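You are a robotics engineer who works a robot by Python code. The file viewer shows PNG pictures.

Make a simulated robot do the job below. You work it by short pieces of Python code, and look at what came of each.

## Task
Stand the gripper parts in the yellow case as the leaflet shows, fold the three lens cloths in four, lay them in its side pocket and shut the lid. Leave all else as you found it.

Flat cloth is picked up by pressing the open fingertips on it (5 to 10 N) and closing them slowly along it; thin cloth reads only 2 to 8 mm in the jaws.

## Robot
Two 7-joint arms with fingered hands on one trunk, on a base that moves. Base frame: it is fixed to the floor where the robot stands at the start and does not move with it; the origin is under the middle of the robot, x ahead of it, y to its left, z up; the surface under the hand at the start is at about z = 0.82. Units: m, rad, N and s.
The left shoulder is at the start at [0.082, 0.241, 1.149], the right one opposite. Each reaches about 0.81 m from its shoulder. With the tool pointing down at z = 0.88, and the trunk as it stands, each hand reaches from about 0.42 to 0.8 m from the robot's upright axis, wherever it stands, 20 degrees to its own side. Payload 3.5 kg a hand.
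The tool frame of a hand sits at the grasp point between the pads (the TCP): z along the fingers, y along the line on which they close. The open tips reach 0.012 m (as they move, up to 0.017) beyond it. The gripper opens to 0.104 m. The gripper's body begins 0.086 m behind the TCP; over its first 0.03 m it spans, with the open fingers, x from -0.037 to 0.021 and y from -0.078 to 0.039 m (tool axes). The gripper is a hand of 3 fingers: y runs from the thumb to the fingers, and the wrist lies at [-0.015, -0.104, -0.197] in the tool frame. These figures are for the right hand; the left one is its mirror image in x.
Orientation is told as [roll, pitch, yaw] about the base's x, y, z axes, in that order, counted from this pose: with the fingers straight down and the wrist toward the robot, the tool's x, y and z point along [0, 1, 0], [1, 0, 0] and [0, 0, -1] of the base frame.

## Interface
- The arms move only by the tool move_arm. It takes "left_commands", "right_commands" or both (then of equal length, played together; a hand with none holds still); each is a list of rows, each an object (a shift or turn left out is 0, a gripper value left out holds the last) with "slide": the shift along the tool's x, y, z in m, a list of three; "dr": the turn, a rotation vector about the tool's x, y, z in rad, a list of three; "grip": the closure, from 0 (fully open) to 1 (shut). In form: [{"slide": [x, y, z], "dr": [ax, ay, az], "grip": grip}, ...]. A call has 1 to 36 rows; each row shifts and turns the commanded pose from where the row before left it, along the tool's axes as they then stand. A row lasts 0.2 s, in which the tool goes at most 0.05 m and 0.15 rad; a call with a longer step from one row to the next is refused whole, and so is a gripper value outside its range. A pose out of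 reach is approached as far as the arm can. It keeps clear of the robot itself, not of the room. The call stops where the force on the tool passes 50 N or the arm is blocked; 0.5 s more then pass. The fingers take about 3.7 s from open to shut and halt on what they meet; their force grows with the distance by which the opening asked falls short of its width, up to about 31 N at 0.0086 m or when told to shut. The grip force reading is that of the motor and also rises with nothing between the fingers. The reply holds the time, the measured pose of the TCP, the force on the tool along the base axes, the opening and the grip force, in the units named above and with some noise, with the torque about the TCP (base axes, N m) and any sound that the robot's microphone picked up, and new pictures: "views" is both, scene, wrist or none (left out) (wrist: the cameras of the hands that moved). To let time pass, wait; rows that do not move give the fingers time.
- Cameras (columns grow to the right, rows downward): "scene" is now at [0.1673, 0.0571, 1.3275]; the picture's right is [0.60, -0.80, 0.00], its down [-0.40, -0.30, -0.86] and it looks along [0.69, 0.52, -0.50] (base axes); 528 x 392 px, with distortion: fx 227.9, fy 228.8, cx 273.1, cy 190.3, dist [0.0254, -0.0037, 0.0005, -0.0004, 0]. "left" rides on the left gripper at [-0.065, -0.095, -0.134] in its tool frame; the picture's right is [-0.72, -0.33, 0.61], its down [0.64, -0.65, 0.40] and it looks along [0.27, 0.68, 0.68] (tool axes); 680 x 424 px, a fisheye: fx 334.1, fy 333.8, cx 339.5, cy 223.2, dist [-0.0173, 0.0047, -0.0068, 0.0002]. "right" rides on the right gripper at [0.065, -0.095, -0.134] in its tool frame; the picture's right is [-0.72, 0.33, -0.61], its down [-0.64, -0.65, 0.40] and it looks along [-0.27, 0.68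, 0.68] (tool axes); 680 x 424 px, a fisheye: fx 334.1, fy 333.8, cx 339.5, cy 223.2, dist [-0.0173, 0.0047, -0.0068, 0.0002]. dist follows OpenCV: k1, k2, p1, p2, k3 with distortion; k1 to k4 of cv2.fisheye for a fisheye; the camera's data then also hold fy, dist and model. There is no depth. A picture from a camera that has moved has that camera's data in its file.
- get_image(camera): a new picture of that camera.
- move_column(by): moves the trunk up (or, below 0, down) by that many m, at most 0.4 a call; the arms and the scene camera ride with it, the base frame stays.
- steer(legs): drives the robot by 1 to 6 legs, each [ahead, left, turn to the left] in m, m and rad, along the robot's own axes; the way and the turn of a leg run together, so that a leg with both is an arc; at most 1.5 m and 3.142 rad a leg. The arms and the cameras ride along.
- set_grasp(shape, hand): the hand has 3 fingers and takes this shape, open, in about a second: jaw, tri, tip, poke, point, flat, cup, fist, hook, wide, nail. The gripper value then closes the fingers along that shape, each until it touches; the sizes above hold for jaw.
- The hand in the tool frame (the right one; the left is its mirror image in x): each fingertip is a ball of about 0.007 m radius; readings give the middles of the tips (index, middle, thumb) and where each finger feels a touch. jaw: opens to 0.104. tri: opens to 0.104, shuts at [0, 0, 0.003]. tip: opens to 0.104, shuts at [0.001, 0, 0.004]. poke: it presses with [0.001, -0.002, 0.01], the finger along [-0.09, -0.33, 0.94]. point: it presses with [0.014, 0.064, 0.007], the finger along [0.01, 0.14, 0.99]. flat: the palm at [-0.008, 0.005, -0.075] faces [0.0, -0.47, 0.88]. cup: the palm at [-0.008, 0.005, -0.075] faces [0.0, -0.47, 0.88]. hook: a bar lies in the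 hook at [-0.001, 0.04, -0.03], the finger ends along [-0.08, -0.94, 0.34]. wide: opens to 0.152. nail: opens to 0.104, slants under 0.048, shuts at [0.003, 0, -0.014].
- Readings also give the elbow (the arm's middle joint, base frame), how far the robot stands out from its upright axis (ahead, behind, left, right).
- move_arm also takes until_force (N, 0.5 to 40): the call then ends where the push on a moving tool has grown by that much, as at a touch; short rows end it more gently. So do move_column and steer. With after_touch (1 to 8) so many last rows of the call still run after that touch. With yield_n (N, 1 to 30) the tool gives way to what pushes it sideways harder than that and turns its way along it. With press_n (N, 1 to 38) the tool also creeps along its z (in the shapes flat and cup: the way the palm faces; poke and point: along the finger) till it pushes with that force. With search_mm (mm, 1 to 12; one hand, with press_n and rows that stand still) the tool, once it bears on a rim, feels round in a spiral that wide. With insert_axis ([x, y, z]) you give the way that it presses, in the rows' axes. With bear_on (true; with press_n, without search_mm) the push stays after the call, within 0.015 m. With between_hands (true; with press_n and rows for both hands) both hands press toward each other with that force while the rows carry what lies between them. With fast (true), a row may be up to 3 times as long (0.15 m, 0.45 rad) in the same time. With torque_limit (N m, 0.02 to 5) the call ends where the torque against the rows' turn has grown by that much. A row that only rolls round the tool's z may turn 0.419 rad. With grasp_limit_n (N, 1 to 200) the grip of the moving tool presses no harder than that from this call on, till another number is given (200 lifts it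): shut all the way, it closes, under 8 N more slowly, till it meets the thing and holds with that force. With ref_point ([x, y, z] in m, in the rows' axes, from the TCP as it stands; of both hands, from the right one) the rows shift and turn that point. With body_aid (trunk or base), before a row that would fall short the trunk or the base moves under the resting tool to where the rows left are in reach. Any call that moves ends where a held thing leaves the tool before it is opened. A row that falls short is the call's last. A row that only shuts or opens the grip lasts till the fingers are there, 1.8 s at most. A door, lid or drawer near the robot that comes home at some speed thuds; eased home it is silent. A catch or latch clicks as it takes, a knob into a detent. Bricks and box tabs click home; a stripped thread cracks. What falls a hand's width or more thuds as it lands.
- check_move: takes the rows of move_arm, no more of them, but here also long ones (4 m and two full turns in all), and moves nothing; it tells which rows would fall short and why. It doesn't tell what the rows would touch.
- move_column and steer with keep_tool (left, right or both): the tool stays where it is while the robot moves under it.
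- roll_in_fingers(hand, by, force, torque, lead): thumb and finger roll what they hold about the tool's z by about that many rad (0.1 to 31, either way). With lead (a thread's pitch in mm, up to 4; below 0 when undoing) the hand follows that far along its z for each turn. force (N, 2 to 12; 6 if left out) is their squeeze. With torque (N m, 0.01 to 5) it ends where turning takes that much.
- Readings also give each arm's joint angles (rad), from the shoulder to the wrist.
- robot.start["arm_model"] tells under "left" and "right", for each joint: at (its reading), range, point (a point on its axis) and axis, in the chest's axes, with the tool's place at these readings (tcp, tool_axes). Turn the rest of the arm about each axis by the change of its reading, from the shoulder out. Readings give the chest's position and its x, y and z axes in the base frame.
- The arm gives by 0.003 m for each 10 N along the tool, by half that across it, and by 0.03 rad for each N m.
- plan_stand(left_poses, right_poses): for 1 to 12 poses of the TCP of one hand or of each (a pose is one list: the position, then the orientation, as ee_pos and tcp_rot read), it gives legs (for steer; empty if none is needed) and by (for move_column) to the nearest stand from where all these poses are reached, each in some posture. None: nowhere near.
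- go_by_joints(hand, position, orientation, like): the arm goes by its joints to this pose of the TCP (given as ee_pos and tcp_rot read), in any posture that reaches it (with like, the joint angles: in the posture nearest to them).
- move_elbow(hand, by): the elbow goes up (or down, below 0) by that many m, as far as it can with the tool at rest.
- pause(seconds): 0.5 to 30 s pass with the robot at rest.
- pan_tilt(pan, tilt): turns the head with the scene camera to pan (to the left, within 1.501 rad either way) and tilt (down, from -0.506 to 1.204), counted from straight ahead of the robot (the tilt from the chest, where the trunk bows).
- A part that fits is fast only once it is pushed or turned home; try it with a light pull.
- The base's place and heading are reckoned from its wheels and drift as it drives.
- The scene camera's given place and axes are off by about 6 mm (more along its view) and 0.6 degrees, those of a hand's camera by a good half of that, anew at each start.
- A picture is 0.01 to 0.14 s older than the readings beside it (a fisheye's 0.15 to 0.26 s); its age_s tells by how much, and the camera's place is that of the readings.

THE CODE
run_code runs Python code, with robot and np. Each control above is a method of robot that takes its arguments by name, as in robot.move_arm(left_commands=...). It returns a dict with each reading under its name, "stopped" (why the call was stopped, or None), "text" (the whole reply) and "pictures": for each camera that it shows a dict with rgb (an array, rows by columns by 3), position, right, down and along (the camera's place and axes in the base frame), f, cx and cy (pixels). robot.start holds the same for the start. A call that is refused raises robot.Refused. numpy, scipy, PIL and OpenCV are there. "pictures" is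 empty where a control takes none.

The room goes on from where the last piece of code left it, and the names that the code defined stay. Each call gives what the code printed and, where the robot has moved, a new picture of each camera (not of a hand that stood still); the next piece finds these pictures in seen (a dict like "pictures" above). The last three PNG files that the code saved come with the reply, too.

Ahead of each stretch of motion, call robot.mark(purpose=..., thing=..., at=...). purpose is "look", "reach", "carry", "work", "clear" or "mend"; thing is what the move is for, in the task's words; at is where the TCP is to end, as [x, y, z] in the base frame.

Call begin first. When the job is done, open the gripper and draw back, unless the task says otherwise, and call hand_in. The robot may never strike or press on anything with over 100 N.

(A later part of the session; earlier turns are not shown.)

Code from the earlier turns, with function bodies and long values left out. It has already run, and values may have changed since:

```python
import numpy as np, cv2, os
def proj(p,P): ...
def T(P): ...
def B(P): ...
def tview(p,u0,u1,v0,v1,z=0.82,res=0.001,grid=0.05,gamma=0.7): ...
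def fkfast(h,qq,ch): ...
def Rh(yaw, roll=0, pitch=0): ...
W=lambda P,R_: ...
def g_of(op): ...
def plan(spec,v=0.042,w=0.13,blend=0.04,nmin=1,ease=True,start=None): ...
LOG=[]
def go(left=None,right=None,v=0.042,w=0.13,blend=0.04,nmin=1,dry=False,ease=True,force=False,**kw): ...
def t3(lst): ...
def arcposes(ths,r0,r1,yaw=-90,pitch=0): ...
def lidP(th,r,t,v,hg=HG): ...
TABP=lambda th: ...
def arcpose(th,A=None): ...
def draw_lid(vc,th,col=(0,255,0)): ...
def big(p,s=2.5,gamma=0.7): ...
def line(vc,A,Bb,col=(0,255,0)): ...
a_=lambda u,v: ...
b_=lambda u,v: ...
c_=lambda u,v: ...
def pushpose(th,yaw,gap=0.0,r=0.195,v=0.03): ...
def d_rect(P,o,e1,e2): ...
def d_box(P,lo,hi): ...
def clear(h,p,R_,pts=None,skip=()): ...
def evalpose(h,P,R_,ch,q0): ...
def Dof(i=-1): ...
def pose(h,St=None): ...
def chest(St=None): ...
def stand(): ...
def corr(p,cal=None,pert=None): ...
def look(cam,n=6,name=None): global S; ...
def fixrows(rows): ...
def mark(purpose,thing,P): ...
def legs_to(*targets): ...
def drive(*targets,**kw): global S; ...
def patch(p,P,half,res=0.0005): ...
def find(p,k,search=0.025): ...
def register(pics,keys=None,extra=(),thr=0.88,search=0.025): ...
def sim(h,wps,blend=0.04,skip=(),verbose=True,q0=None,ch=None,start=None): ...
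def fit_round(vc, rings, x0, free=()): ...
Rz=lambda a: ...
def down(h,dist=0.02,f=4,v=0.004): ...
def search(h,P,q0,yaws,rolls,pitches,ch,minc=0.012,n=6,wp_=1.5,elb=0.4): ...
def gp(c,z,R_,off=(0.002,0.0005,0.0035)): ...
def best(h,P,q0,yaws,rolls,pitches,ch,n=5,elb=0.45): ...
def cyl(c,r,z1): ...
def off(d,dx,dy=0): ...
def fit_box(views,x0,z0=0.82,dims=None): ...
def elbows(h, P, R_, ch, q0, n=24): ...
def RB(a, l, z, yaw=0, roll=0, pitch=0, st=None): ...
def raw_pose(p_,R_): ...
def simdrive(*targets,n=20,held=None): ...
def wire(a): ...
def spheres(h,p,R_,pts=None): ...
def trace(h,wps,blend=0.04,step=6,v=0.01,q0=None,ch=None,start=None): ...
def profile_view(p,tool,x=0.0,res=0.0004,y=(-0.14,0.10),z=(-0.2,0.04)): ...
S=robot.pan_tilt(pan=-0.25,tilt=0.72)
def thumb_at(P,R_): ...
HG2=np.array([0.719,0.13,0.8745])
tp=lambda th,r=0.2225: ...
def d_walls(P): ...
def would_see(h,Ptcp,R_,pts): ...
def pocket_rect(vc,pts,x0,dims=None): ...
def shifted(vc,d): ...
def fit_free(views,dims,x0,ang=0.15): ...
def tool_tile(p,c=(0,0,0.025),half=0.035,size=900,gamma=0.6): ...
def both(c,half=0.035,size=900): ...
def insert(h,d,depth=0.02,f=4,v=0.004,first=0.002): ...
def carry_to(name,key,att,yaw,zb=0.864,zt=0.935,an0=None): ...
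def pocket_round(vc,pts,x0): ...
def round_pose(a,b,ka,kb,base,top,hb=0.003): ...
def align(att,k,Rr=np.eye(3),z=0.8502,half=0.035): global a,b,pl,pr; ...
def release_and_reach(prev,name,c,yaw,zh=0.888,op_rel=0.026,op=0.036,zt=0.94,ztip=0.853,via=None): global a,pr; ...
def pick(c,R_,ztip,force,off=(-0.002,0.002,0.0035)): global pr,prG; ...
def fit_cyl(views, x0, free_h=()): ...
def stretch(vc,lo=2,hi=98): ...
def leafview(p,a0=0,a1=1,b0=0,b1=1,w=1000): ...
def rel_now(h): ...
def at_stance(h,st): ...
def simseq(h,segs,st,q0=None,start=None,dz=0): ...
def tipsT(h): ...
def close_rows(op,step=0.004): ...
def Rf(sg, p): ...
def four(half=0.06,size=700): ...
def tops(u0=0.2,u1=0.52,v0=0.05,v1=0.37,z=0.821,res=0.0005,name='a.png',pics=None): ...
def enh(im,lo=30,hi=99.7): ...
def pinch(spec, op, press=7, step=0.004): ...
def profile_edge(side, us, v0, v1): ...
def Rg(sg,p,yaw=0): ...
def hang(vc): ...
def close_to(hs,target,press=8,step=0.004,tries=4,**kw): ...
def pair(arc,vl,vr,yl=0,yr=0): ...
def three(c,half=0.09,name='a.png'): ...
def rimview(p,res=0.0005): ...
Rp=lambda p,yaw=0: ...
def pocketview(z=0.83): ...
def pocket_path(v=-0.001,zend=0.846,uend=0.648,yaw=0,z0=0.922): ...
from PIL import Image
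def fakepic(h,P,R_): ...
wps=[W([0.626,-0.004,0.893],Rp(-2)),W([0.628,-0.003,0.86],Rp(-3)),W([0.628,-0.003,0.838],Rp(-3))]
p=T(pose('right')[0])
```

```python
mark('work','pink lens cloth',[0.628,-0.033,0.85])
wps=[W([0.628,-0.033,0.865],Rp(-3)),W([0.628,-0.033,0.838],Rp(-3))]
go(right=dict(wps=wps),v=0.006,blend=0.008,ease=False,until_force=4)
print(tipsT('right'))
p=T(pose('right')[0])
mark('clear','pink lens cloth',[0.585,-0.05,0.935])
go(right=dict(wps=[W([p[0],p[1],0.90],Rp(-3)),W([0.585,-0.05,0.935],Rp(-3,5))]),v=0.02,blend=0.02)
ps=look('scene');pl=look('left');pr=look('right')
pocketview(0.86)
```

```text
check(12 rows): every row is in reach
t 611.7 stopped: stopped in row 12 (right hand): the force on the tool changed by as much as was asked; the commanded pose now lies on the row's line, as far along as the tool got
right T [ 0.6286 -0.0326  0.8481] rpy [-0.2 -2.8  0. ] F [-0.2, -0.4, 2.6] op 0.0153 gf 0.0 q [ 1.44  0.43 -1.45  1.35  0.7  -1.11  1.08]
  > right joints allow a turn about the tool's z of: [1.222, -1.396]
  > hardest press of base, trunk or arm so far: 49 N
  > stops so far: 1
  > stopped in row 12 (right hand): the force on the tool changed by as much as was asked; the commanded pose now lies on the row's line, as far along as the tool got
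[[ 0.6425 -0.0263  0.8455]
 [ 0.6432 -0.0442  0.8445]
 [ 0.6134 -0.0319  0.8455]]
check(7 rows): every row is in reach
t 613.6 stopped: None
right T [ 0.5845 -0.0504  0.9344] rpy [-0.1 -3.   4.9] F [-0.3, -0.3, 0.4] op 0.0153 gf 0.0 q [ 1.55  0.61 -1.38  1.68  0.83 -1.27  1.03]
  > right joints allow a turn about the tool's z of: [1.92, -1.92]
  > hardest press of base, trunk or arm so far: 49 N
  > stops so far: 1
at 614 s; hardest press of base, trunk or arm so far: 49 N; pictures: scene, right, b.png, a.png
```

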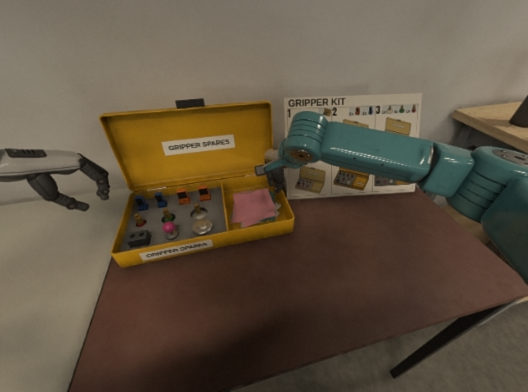

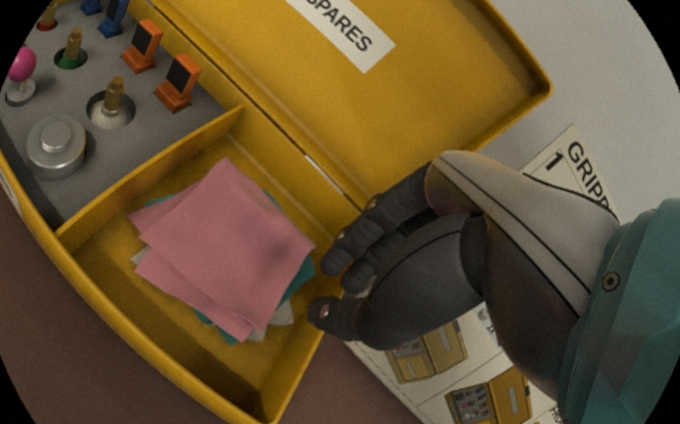

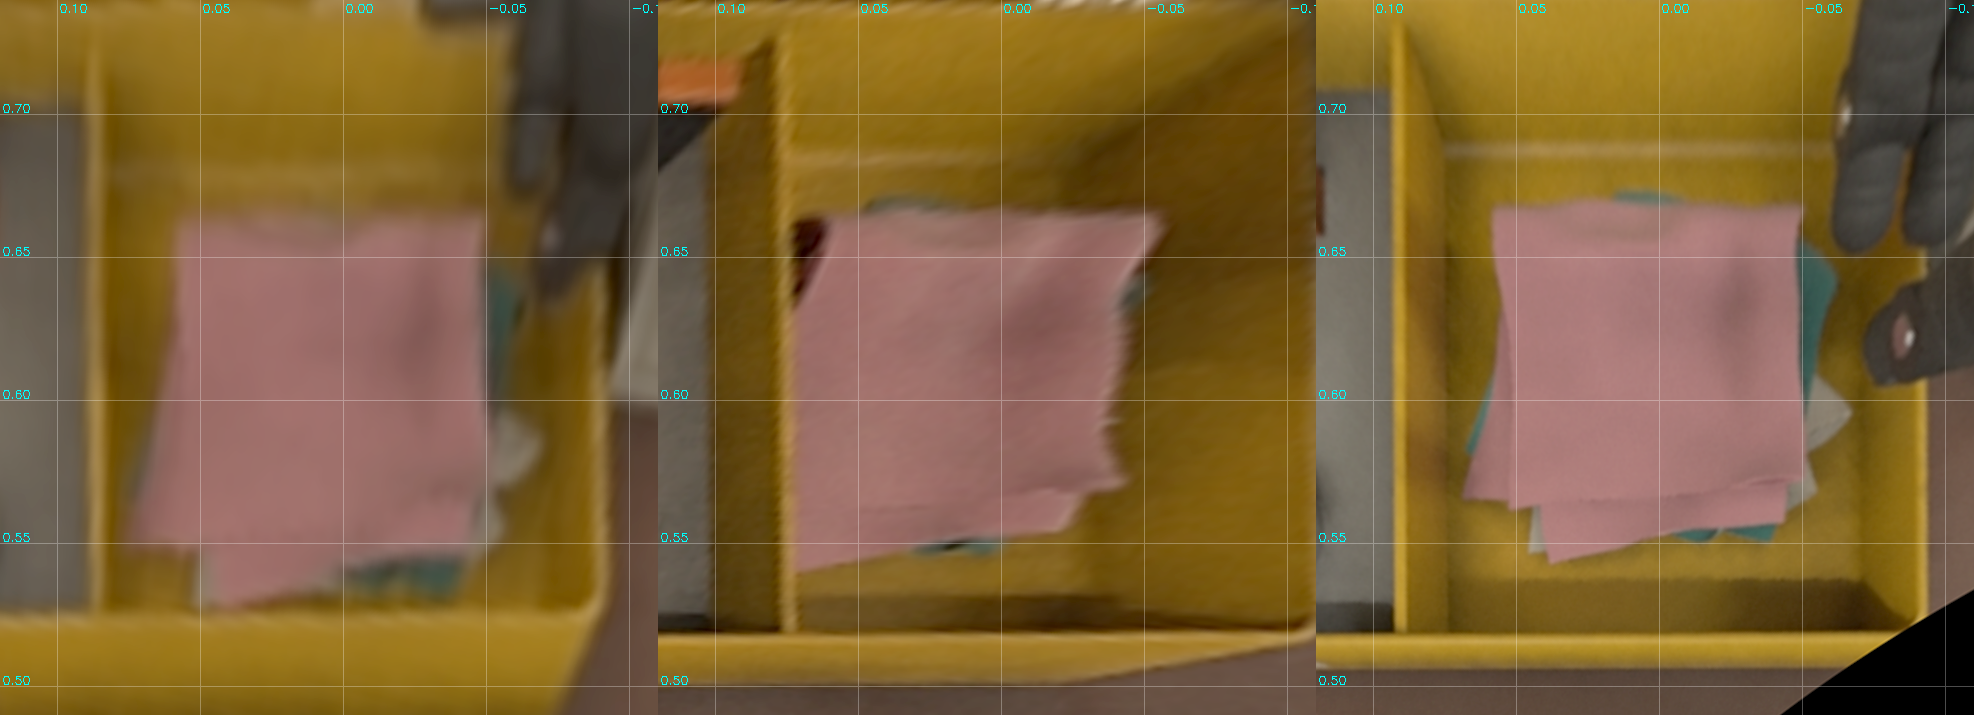

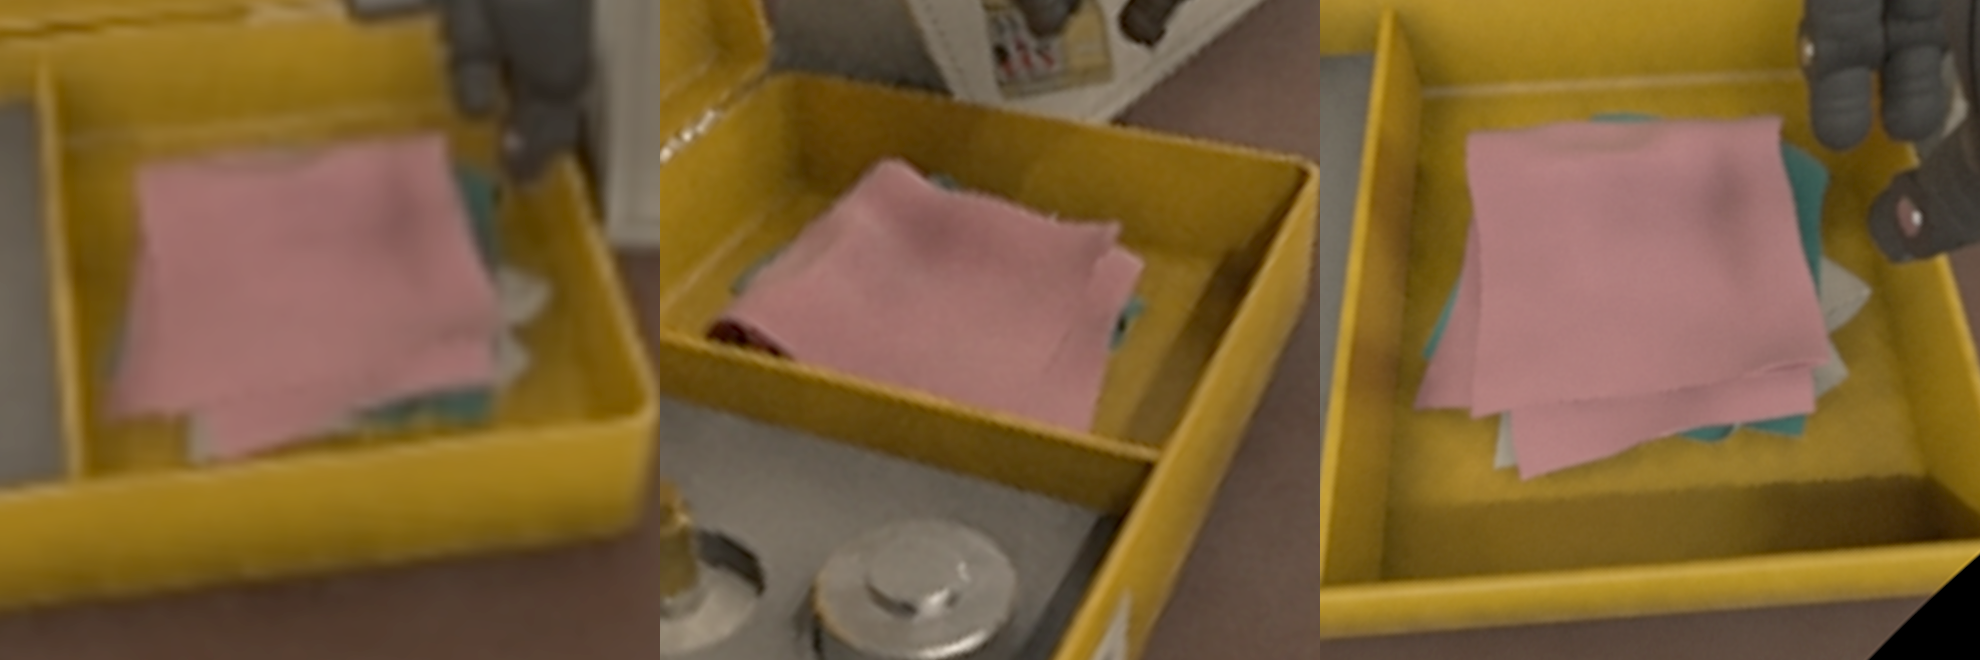

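```python
OPL=0.045; DT=OPL+0.015
FB=np.array([0.0025,0.007+OPL/2,0.004]); TB=np.array([0,-0.008-OPL/2,0.003])
def lidrt(P,th,hg=HG2):
    a=np.radians(th); du,dz=P[0]-hg[0],P[2]-hg[2]
    return np.array([-du*np.cos(a)+dz*np.sin(a),du*np.sin(a)+dz*np.cos(a)])
def lidpose(th,yaw=-12,dt=0.0,rf=None,pitch=None):
    pit=pitch if pitch is not None else np.interp(th,[0,20,45,65,100],[-54,-42,-22,-16,-30])
    R_=Rh(yaw,0,pit)
    def mk(r):
        F=lidP(th,r,0.0405+dt,0.126,HG2); p=B(F)-R_@FB; return p,lidrt(T(p+R_@TB),th),T(p+R_@TB)
    p,tb,_=mk(0.198)
    r=rf if rf is not None else min(0.2025,0.198+0.2245-tb[0]) if th<=70 else 0.199
    p,tb,Pt=mk(r); return (p,R_),r,tb,Pt
for th in (100,90,80,70,60,50,40,30,20,10,5,0):
    w,r,tb,Pt=lidpose(th); print(th,'TCP',T(w[0]).round(3),'rf %.3f'%r,'thumb r,t',tb.round(4),'v %.3f'%Pt[1])
w100=lidpose(100,dt=0.012)[0]
appr=[W([0.66,0.22,1.12],Rh(-25,0,-32)),W([0.762,0.14,1.125],Rh(-14,0,-36)),w100]
q=sim('left',appr,blend=0.02,skip=('lid',))
st=w100
for th in (90,80,70,60,50,40,30,20,10,0):
    w=lidpose(th)[0]; print(th,end=' '); q=sim('left',[w],q0=q,start=st,skip=('lid',)); st=w
    pts=fkfast('left',q,chest())[2]; print('      elbow',T(pts[3]).round(2),'wrist',T(pts[5]).round(2))
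print('right'); wr=[W([0.41,-0.19,0.97],Rh(38,0,-15))]; q=sim('right',wr)
p=fakepic('right',*wr[0]); print([np.round(proj(p,B(np.array(x))),0).tolist() for x in ([0.5,0.13,0.88],[0.51,-0.085,0.88],[0.72,-0.085,0.88],[0.76,0.13,1.1],[0.51,0.34,0.88])])
Image.fromarray(pl['rgb']).resize((1700,1060),Image.LANCZOS).save('l.png')
print([ (i,p['name']) for i,p in enumerate(LOG[:40])])
```

```text
100 TCP [0.766 0.129 1.052] rf 0.199 thumb r,t [ 0.1613 -0.0055] v 0.134
90 TCP [0.731 0.129 1.064] rf 0.199 thumb r,t [ 0.1736 -0.0132] v 0.135
80 TCP [0.696 0.13  1.07 ] rf 0.199 thumb r,t [ 0.1874 -0.0177] v 0.135
70 TCP [0.659 0.13  1.073] rf 0.203 thumb r,t [ 0.2053 -0.0187] v 0.135
60 TCP [0.624 0.13  1.065] rf 0.203 thumb r,t [ 0.2161 -0.0172] v 0.136
50 TCP [0.591 0.13  1.049] rf 0.203 thumb r,t [ 0.223  -0.0152] v 0.135
40 TCP [0.564 0.129 1.025] rf 0.200 thumb r,t [ 0.2245 -0.0135] v 0.135
30 TCP [0.541 0.129 0.995] rf 0.198 thumb r,t [ 0.2245 -0.0127] v 0.134
20 TCP [0.524 0.129 0.963] rf 0.196 thumb r,t [ 0.2245 -0.0118] v 0.133
10 TCP [0.514 0.128 0.929] rf 0.192 thumb r,t [ 0.2245 -0.0098] v 0.132
5 TCP [0.511 0.128 0.911] rf 0.190 thumb r,t [ 0.2245 -0.0087] v 0.132
0 TCP [0.51  0.128 0.893] rf 0.189 thumb r,t [ 0.2245 -0.0075] v 0.131
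sim err 0.000 mg 0.47 [ 1.77  0.06 -1.57  0.68  0.86 -0.58  0.81] {}
90 sim err 0.000 mg 0.53 [ 1.83  0.22 -1.58  1.04  0.83 -0.8   0.95] {}
      elbow [0.35 0.37 1.18] wrist [0.56 0.18 1.2 ]
80 sim err 0.000 mg 0.65 [ 1.87  0.28 -1.57  1.22  0.88 -0.93  0.98] {}
      elbow [0.35 0.39 1.19] wrist [0.53 0.18 1.21]
70 sim err 0.000 mg 0.71 [ 1.9   0.33 -1.56  1.37  0.93 -1.05  1.01] {}
      elbow [0.34 0.4  1.2 ] wrist [0.51 0.18 1.23]
60 sim err 0.000 mg 0.77 [ 1.91  0.4  -1.57  1.56  0.89 -1.13  1.12] {}
      elbow [0.34 0.42 1.2 ] wrist [0.47 0.18 1.22]
50 sim err 0.000 mg 0.75 [ 1.88  0.46 -1.59  1.77  0.75 -1.18  1.29] {}
      elbow [0.33 0.44 1.19] wrist [0.43 0.18 1.2 ]
40 sim err 0.000 mg 0.56 [ 1.81  0.51 -1.64  1.96  0.53 -1.25  1.46] {}
      elbow [0.33 0.45 1.17] wrist [0.39 0.18 1.16]
30 sim err 0.000 mg 0.41 [ 1.71  0.54 -1.72  2.1   0.2  -1.33  1.62] {}
      elbow [0.32 0.46 1.14] wrist [0.35 0.18 1.1 ]
20 sim err 0.000 mg 0.37 [ 1.58  0.53 -1.82  2.15 -0.13 -1.42  1.74] {}
      elbow [0.32 0.46 1.1 ] wrist [0.32 0.19 1.04]
10 sim err 0.000 mg 0.38 [ 1.47  0.51 -1.91  2.1  -0.4  -1.47  1.83] {'case': (0.041, 'thumb', [0.51, 0.13, 0.93])}
      elbow [0.31 0.45 1.07] wrist [0.31 0.19 0.98]
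0 sim err 0.000 mg 0.46 [ 1.36  0.47 -1.99  1.99 -0.63 -1.5   1.93] {'case': (0.022, 'thumb', [0.51, 0.13, 0.89]), 'silver': (0.044, 'thumb', [0.51, 0.13, 0.89])}
      elbow [0.31 0.44 1.04] wrist [0.3  0.19 0.92]
right
sim err 0.000 mg 0.21 [ 1.44  1.6  -1.35  2.3   1.48 -0.6   0.06] {}
[[216.0, 85.0], [284.0, 219.0], [381.0, 218.0], [419.0, 42.0], [194.0, 19.0]]
[(0, 'L1'), (1, 'R1'), (2, 'l2'), (3, 'l3'), (4, 'l4'), (5, 'l5'), (6, 'l6'), (7, 'l7'), (8, 'l8'), (9, 'l9'), (10, 'l10'), (11, 'l11'), (12, 'l12'), (13, 'l13'), (14, 'l14'), (15, 'l15'), (16, 'l16'), (17, 'l17'), (18, 'l18'), (19, 'l19'), (20, 'l20'), (21, 'l21'), (22, 's22'), (23, 'l23'), (24, 'l24'), (25, 'l25'), (26, 'l26'), (27, 'l27'), (28, 'l28'), (29, 'l29'), (30, 'l30'), (31, 's31'), (32, 'l32'), (33, 's33'), (34, 'r34'), (35, 'l35'), (36, 'l36'), (37, 'l37'), (38, 'l38'), (39, 'l39')]
at 614 s; hardest press of base, trunk or arm so far: 49 N; pictures: l.png
```

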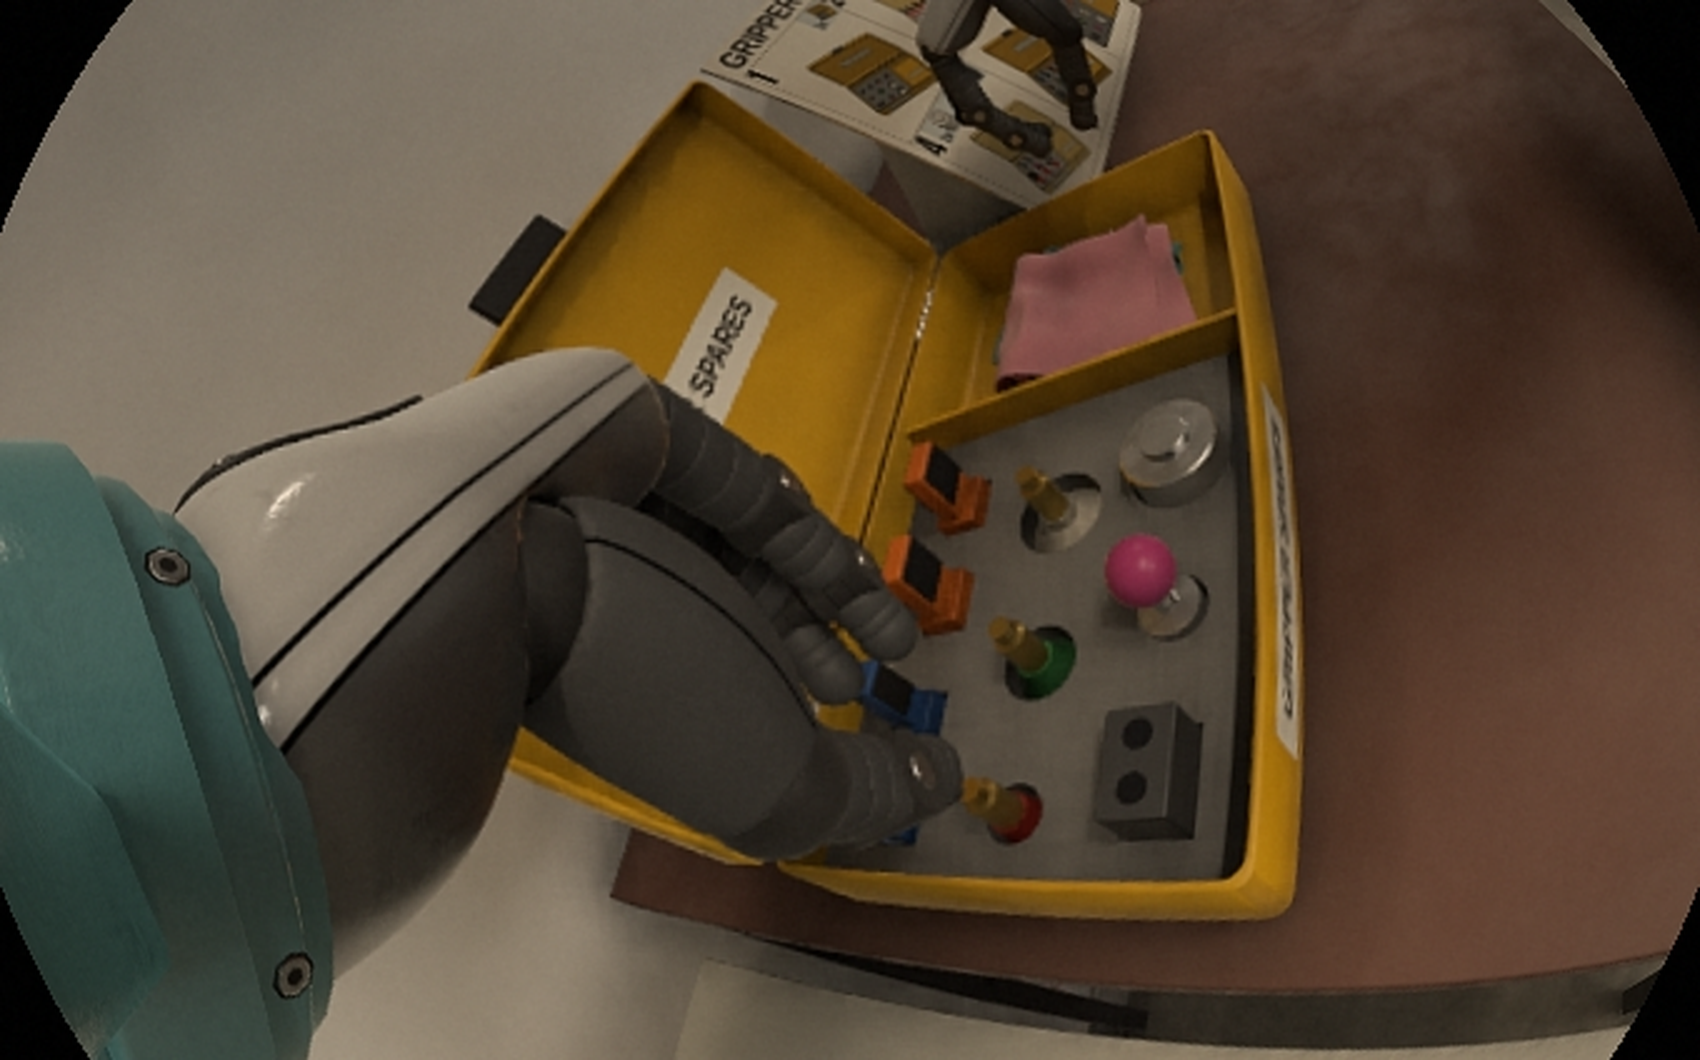

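```python
import cv2
LT=np.array([[.7826,-.1268,1.0836],[.716,-.5387,1.0835],[.5696,-.5166,.827],[.636,-.105,.827]])
def lrect(p,a0=0,a1=1,b0=0,b1=1,w=990):
    h=int(w*(b1-b0)*0.297/((a1-a0)*0.42))
    a,b=np.meshgrid(np.linspace(a0,a1,w),np.linspace(b0,b1,h))
    P=LT[0]+a[...,None]*(LT[1]-LT[0])+b[...,None]*(LT[3]-LT[0])
    Pb=B(np.zeros(3))+P.reshape(-1,3)@np.array([B(e)-B(np.zeros(3)) for e in np.eye(3)])
    uv=proj(p,Pb).reshape(h,w,2).astype(np.float32)
    return cv2.remap(np.asarray(p['rgb']),uv[...,0],uv[...,1],cv2.INTER_CUBIC)
sc=[]
for i,p0 in enumerate(LOG):
    p=corr(p0)
    a,b=np.meshgrid([0.68,0.98],[0.55,0.97]); P=LT[0]+a[...,None]*(LT[1]-LT[0])+b[...,None]*(LT[3]-LT[0])
    uv=np.array([proj(p,B(x)) for x in P.reshape(-1,3)]); H,Wd=p['rgb'].shape[:2]
    if (uv[:,0]>0).all() and (uv[:,0]<Wd).all() and (uv[:,1]>0).all() and (uv[:,1]<H).all():
        ar=cv2.contourArea(uv[[0,1,3,2]].astype(np.float32)); m=lrect(p,0.68,0.98,0.55,0.97,40).mean()
        sc.append((ar,i,p['name'],round(m)))
sc.sort(reverse=True); print(sc[:12])
best=[s for s in sc if s[3]>95][:2]
Image.fromarray(np.hstack([lrect(corr(LOG[s[1]])) for s in best])).save('a.png')
Image.fromarray(np.asarray(tview(pl,0.49,0.74,-0.11,0.36,0.85,0.0004))).save('b.png')
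```

```text
[(33495.91932973683, 99, 'r99', 80), (28227.459803641133, 97, 'r97', 76), (18253.796559243463, 106, 'r106', 62), (17516.81634691765, 55, 'l55', 75), (17493.72523328819, 57, 'l57', 72), (16098.673008824233, 104, 'r104', 35), (14916.32453280338, 52, 'l52', 90), (14880.110058755381, 54, 'l54', 92), (13160.001342246076, 230, 'r230', 105), (13152.318679645483, 224, 'r224', 112), (13139.15781155345, 227, 'r227', 107), (13114.815268325678, 233, 'r233', 109)]
at 614 s; hardest press of base, trunk or arm so far: 49 N; pictures: a.png, b.png
```

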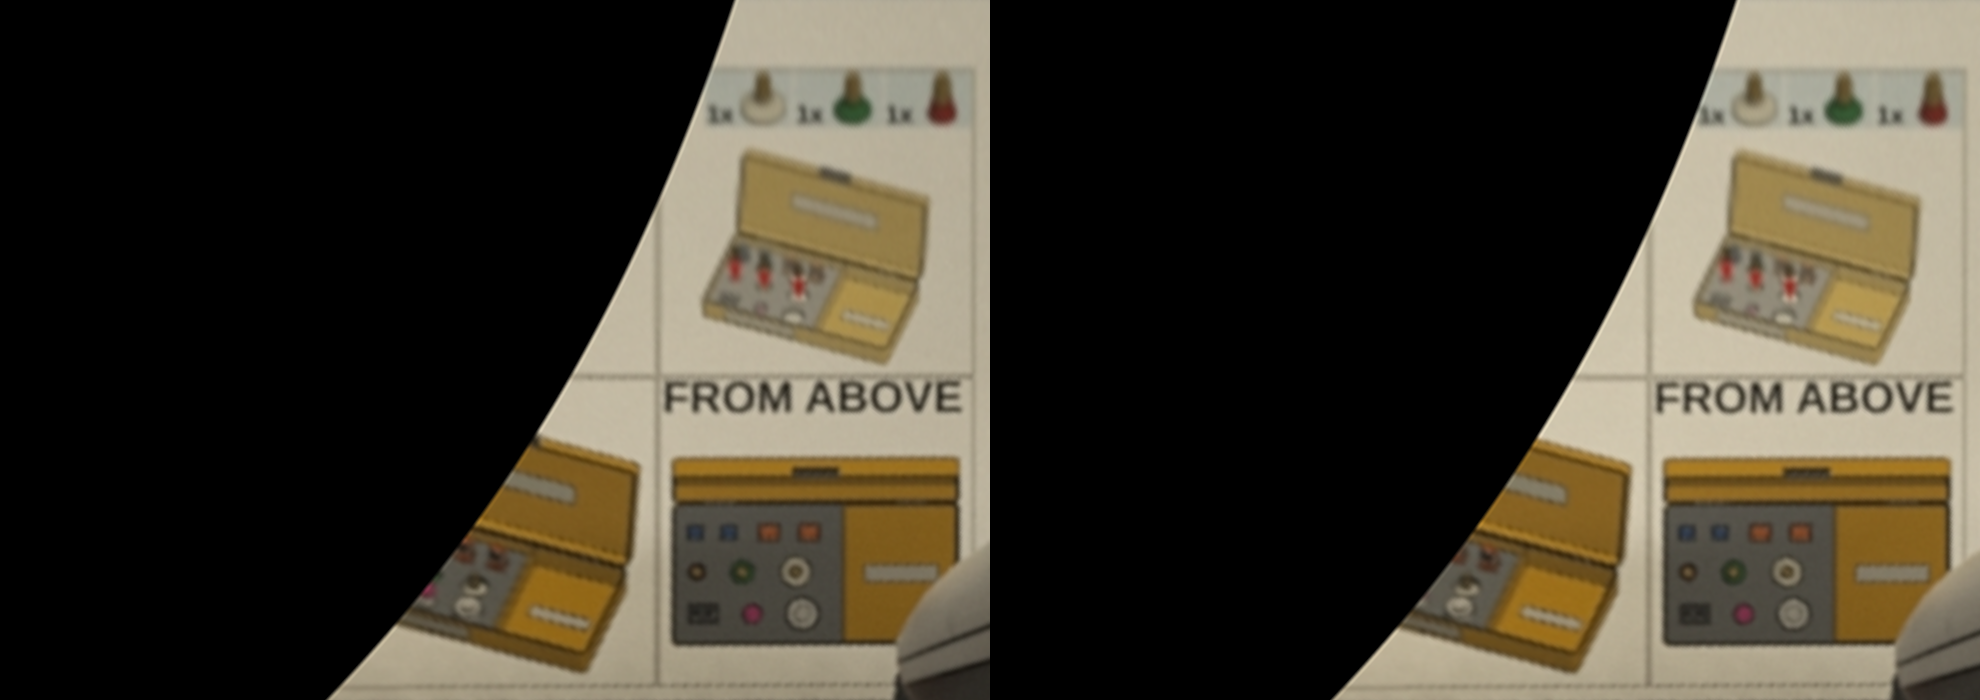

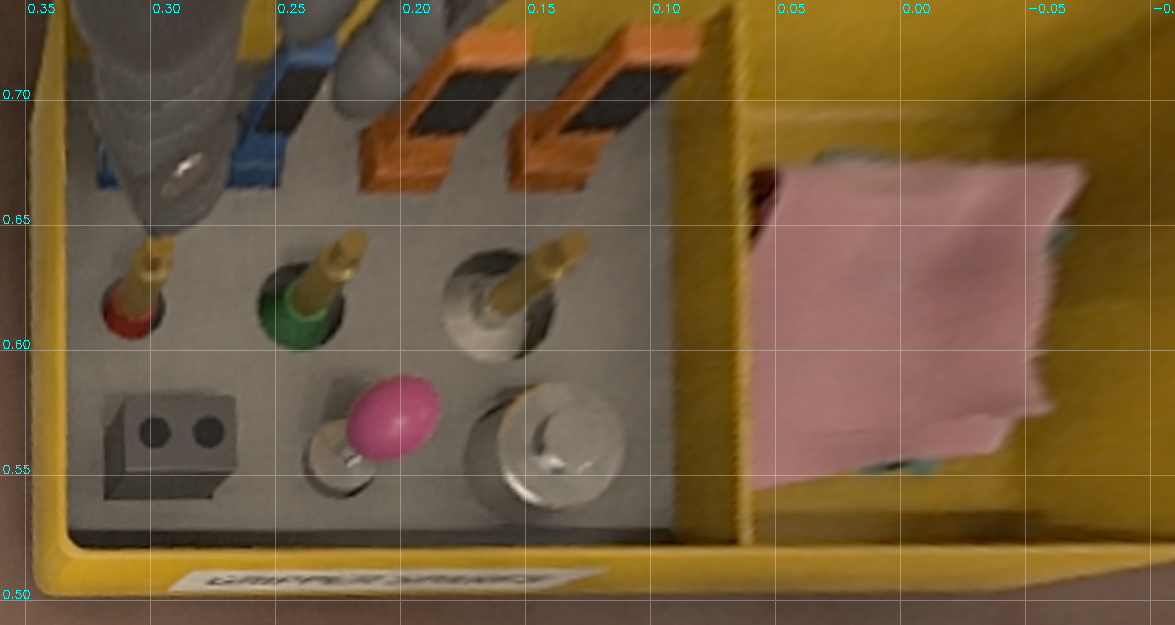

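```python
def lidover(p,th,c,half,size=660):
    im=Image.fromarray(np.asarray(p['rgb'])); k=5
    from PIL import ImageDraw
    big=im.resize((im.width*k,im.height*k),Image.BICUBIC); d=ImageDraw.Draw(big)
    def seg(a,b,col):
        pts=[(proj(p,B(a+(b-a)*s))+0.5)*k for s in np.linspace(0,1,12)]
        d.line([tuple(x) for x in pts],fill=col,width=1)
    L=lambda r,t,v:lidP(th,r,t,v,HG2)
    for a,b in [((.234,.005,.094),(.234,.005,.164)),((.234,.005,.094),(.21,.005,.094)),((.234,.005,.164),(.21,.005,.164))]: seg(L(*a),L(*b),(0,255,0))
    for t in (0.0015,0.0335):
        seg(L(.21,t,-.085),L(.21,t,.341),(255,0,0)); seg(L(.21,t,-.085),L(0,t,-.085),(255,0,0)); seg(L(.21,t,.341),L(0,t,.341),(255,0,0))
    u,v=(proj(p,B(np.array(c)))+0.5)*k; s=half/np.linalg.norm(B(np.array(c))-p['position'])*p['f']*k
    return np.asarray(big.crop((int(u-s),int(v-s),int(u+s),int(v+s))).resize((size,size),Image.BICUBIC))
Image.fromarray(np.hstack([lidover(ps,100,[0.76,0.13,1.06],0.14),lidover(pl,100,[0.76,0.10,1.06],0.14),lidover(pr,100,[0.75,-0.03,1.04],0.12)])).save('a.png')
```

```text
at 614 s; hardest press of base, trunk or arm so far: 49 N; pictures: a.png
```

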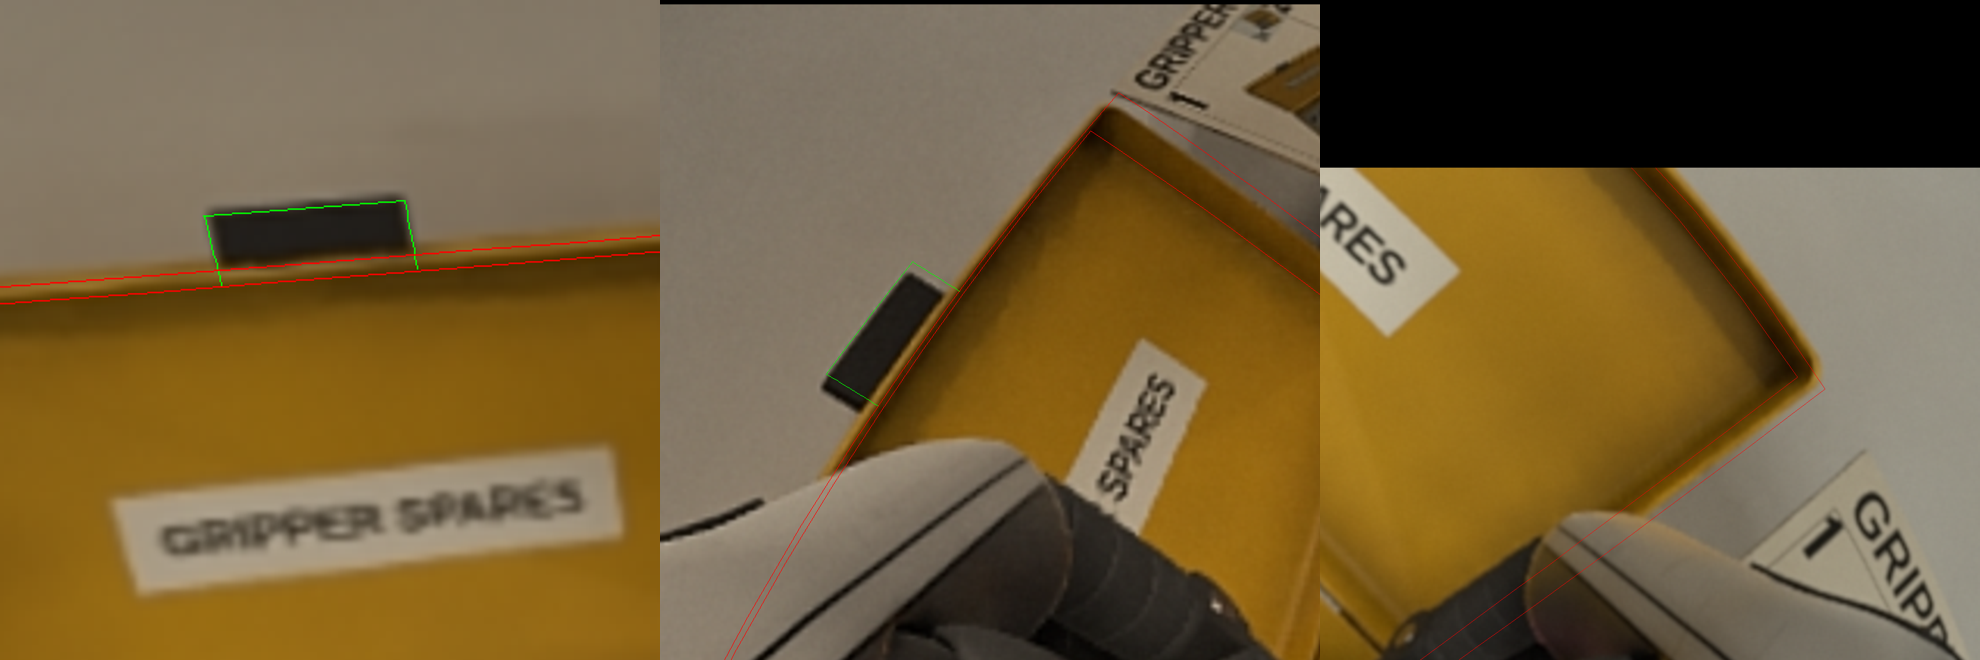

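```python
from PIL import ImageDraw
def crop(p,c,half=22,k=14):
    u,v=proj(p,B(np.array(c))); u0,v0=int(u-half),int(v-half)
    im=Image.fromarray(np.asarray(p['rgb'])).crop((u0,v0,u0+2*half,v0+2*half)).resize((2*half*k,2*half*k),Image.BICUBIC)
    im=im.point(lambda x:min(255,int(x*1.5))); d=ImageDraw.Draw(im)
    for x in range((u0//10+1)*10,u0+2*half,10): d.line([((x-u0+.5)*k,0),((x-u0+.5)*k,8)],fill=(0,255,255)); d.text(((x-u0+.5)*k+2,8),str(x),fill=(0,255,255))
    for y in range((v0//10+1)*10,v0+2*half,10): d.line([(0,(y-v0+.5)*k),(8,(y-v0+.5)*k)],fill=(0,255,255)); d.text((10,(y-v0+.5)*k-4),str(y),fill=(0,255,255))
    print(p['name'],'origin',u0,v0,'k',k)
    return np.asarray(im)
tab=lidP(100,.225,.005,.13,HG2); cr=lidP(100,.21,.01,-.085,HG2); cl=lidP(100,.21,.01,.341,HG2)
Image.fromarray(np.vstack([np.hstack([crop(ps,tab),crop(pl,tab,28,11),crop(ps,cl)]),np.hstack([crop(ps,cr),crop(pl,cr),crop(pr,cr)])])).save('a.png')
```

```text
s325 origin 167 81 k 14
l326 origin 180 74 k 11
s325 origin 77 94 k 14
s325 origin 248 80 k 14
l326 origin 257 9 k 14
r327 origin 529 72 k 14
at 614 s; hardest press of base, trunk or arm so far: 49 N; pictures: a.png
```

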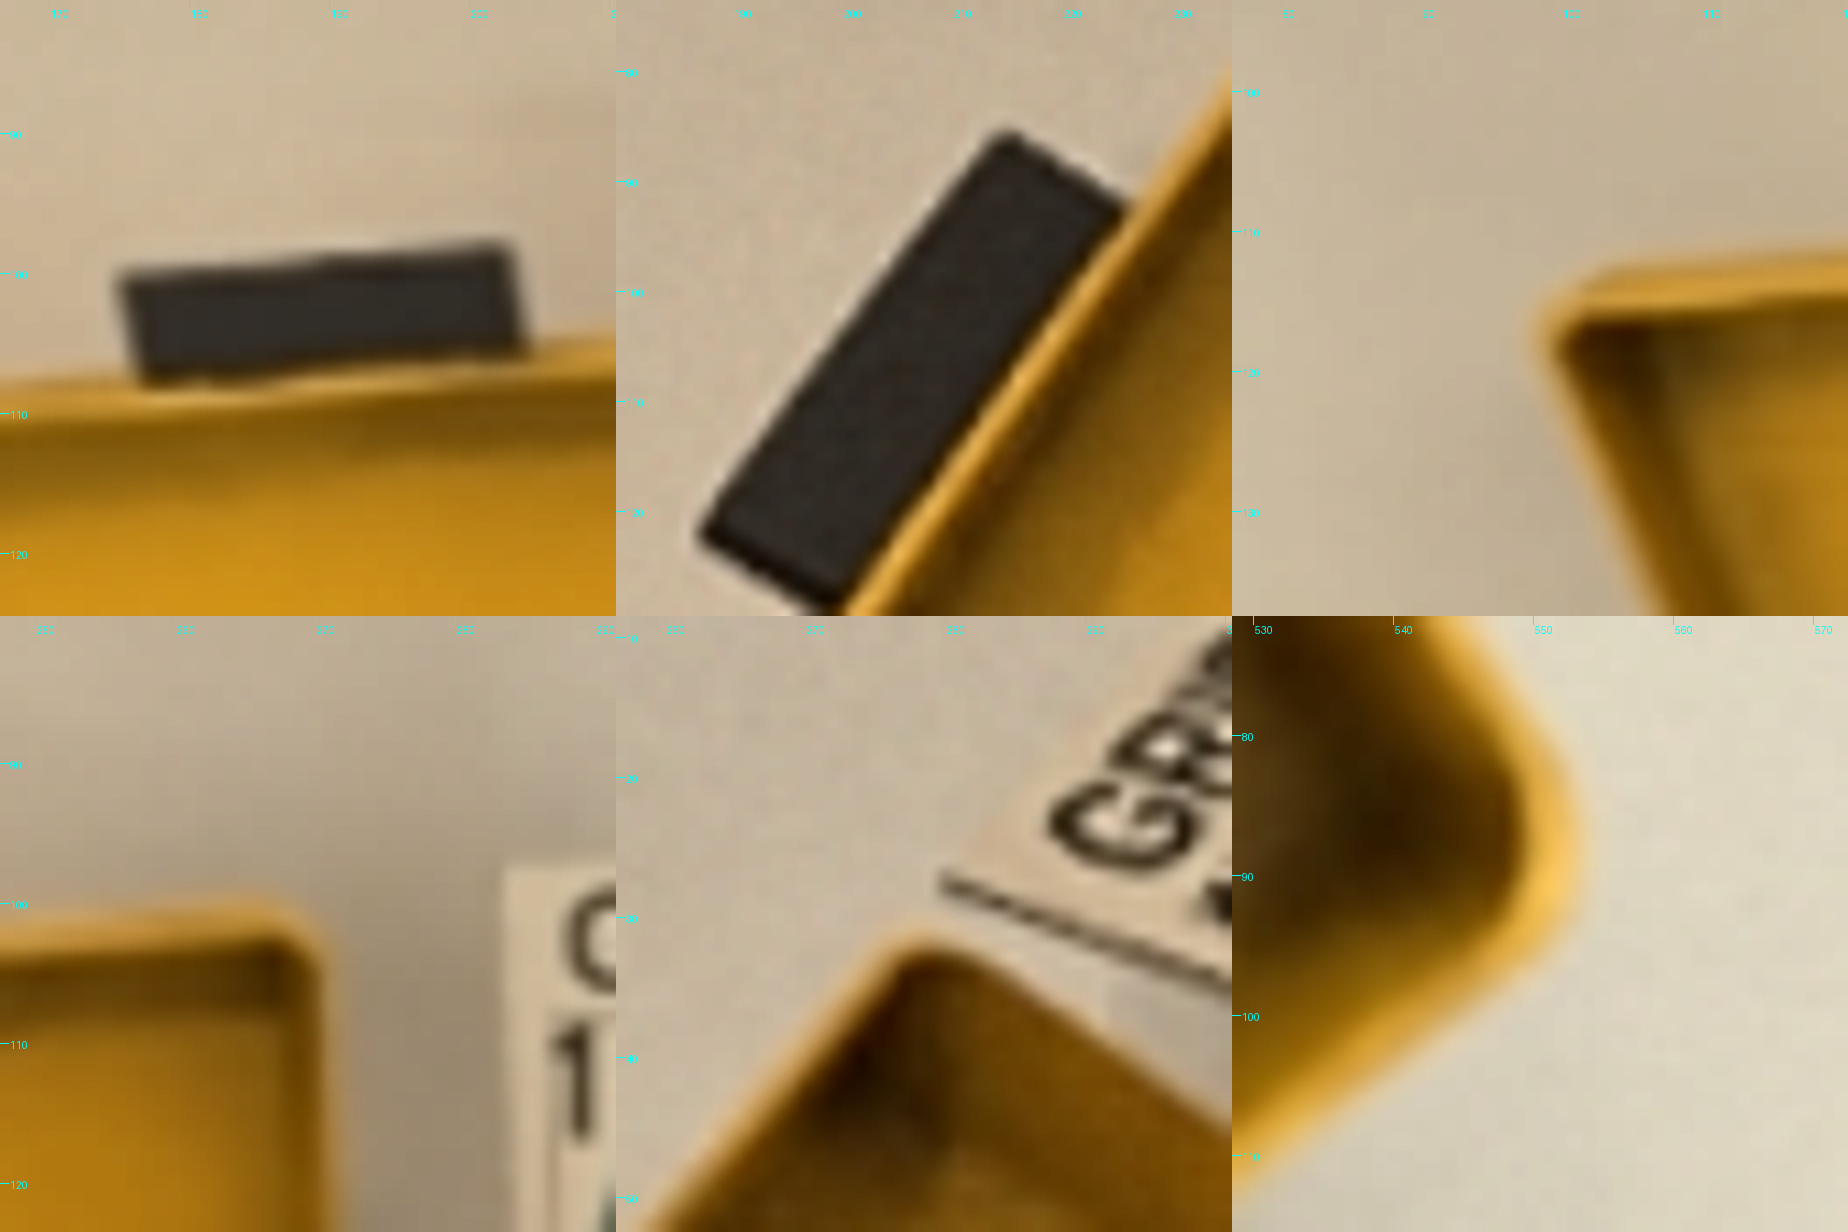

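```python
f=lambda u0,v0,k,x,y:(u0+x/k-.5,v0+y/k-.5)
A=t3([(ps,f(167,81,14,117,277)),(pl,f(180,74,11,703-616,522))]); Bq=t3([(ps,f(167,81,14,511,247)),(pl,f(180,74,11,1003-616,126))])
C=t3([(ps,f(248,80,14,328,912-616)),(pl,f(257,9,14,918-616,915-616)),(pr,f(529,72,14,1612-1232,872-616))])
for n,x in(('tabL',A),('tabR',Bq),('corner',C)):
    print(n,x,[ (th,lidrt(x[0],th).round(4)) for th in(100,102)])
```

```text
tabL (array([0.7717, 0.1635, 1.1026]), [0.0, 0.0]) [(100, array([0.2338, 0.0123])), (102, array([0.2341, 0.0041]))]
tabR (array([0.7706, 0.0944, 1.103 ]), [0.0003, 0.0003]) [(100, array([0.234 , 0.0111])), (102, array([0.2342, 0.003 ]))]
corner (array([ 0.7655, -0.0844,  1.0845]), [0.0008, 0.0013, 0.0011]) [(100, array([0.2149, 0.0093])), (102, array([0.2151, 0.0018]))]
at 614 s; hardest press of base, trunk or arm so far: 49 N; pictures: none, as the robot has not moved
```

```python
w102=lidpose(101.7,dt=0.005,rf=0.20)[0]
appr=[W([0.65,0.23,1.11],Rh(-28,0,-30)),W([0.762,0.135,1.128],Rh(-13,0,-36)),w102]
rows,poses=plan({'left':dict(wps=appr)},0.01,0.05,0.025)
def dbox2(x,lo,hi): return np.linalg.norm(np.maximum(0,np.maximum(np.array(lo)-x,x-np.array(hi))))
mn={}
for p_,R_ in poses['left']:
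    for nm,b in(('finger',[0,0.037,0.004]),('thumb',[0,-0.038,0.003]),('flink',[0,0.046,-0.015]),('tlink',[0,-0.046,-0.015])):
        x=lidrt(T(p_+R_@np.array(b)),101.7)
        d=min(dbox2(x,[0,0.03],[0.215,0.0335]),dbox2(x,[0.211,0.0015],[0.215,0.0335]),dbox2(x,[0.215,0.004],[0.234,0.010]))-0.008
        mn[nm]=min(mn.get(nm,9),round(d,4))
print(mn); sim('left',appr,blend=0.025,skip=('lid',))
if min(mn.values())>0.002:
    mark('reach','lid',T(w102[0]))
    go(left=dict(wps=appr,grip=g_of(0.06)),right=dict(wps=[W([0.50,-0.12,0.96],Rh(20,0,-8)),W([0.41,-0.19,0.97],Rh(38,0,-15))],grip=0.0),v=0.03,blend=0.025)
    for h in('left','right'): print(h,'elbow',T(np.array(S[h+'_elbow'])).round(2))
    ps=look('scene');pl=look('left');pr=look('right')
    print([lidrt(x,101.7).round(4) for x in tipsT('left')])
    three([0.77,0.13,1.07],0.10)
```

```text
{'finger': np.float64(0.0041), 'thumb': np.float64(0.0176), 'flink': np.float64(0.0069), 'tlink': np.float64(0.032)}
sim err 0.000 mg 0.47 [ 1.77  0.07 -1.57  0.7   0.85 -0.59  0.82] {}
check(15 rows): every row is in reach
t 617.4 stopped: None
left T [0.776  0.1296 1.0502] rpy [  0.1 -30.1 -12.1] F [2.0, 2.1, 2.0] op 0.0592 gf 0.1 q [ 1.77  0.08 -1.56  0.71  0.84 -0.6   0.82]
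right T [ 0.4107 -0.19    0.9704] rpy [ -0.3 -15.4  38.1] F [-0.1, -0.2, 0.5] op 0.1029 gf 0.0 q [ 1.4   1.6  -1.31  2.3   1.47 -0.59  0.06]
  > left joints allow a turn about the tool's z of: [0.175, -0.524]
  > right joints allow a turn about the tool's z of: [0.524, -3.316]
  > hardest press of base, trunk or arm so far: 49 N
  > stops so far: 1
left elbow [0.32 0.33 1.16]
right elbow [ 0.04 -0.45  1.15]
[array([0.205 , 0.0487]), array([0.2049, 0.0517]), array([ 0.1563, -0.0054])]
at 618 s; hardest press of base, trunk or arm so far: 49 N; pictures: scene, right, left, a.png
```

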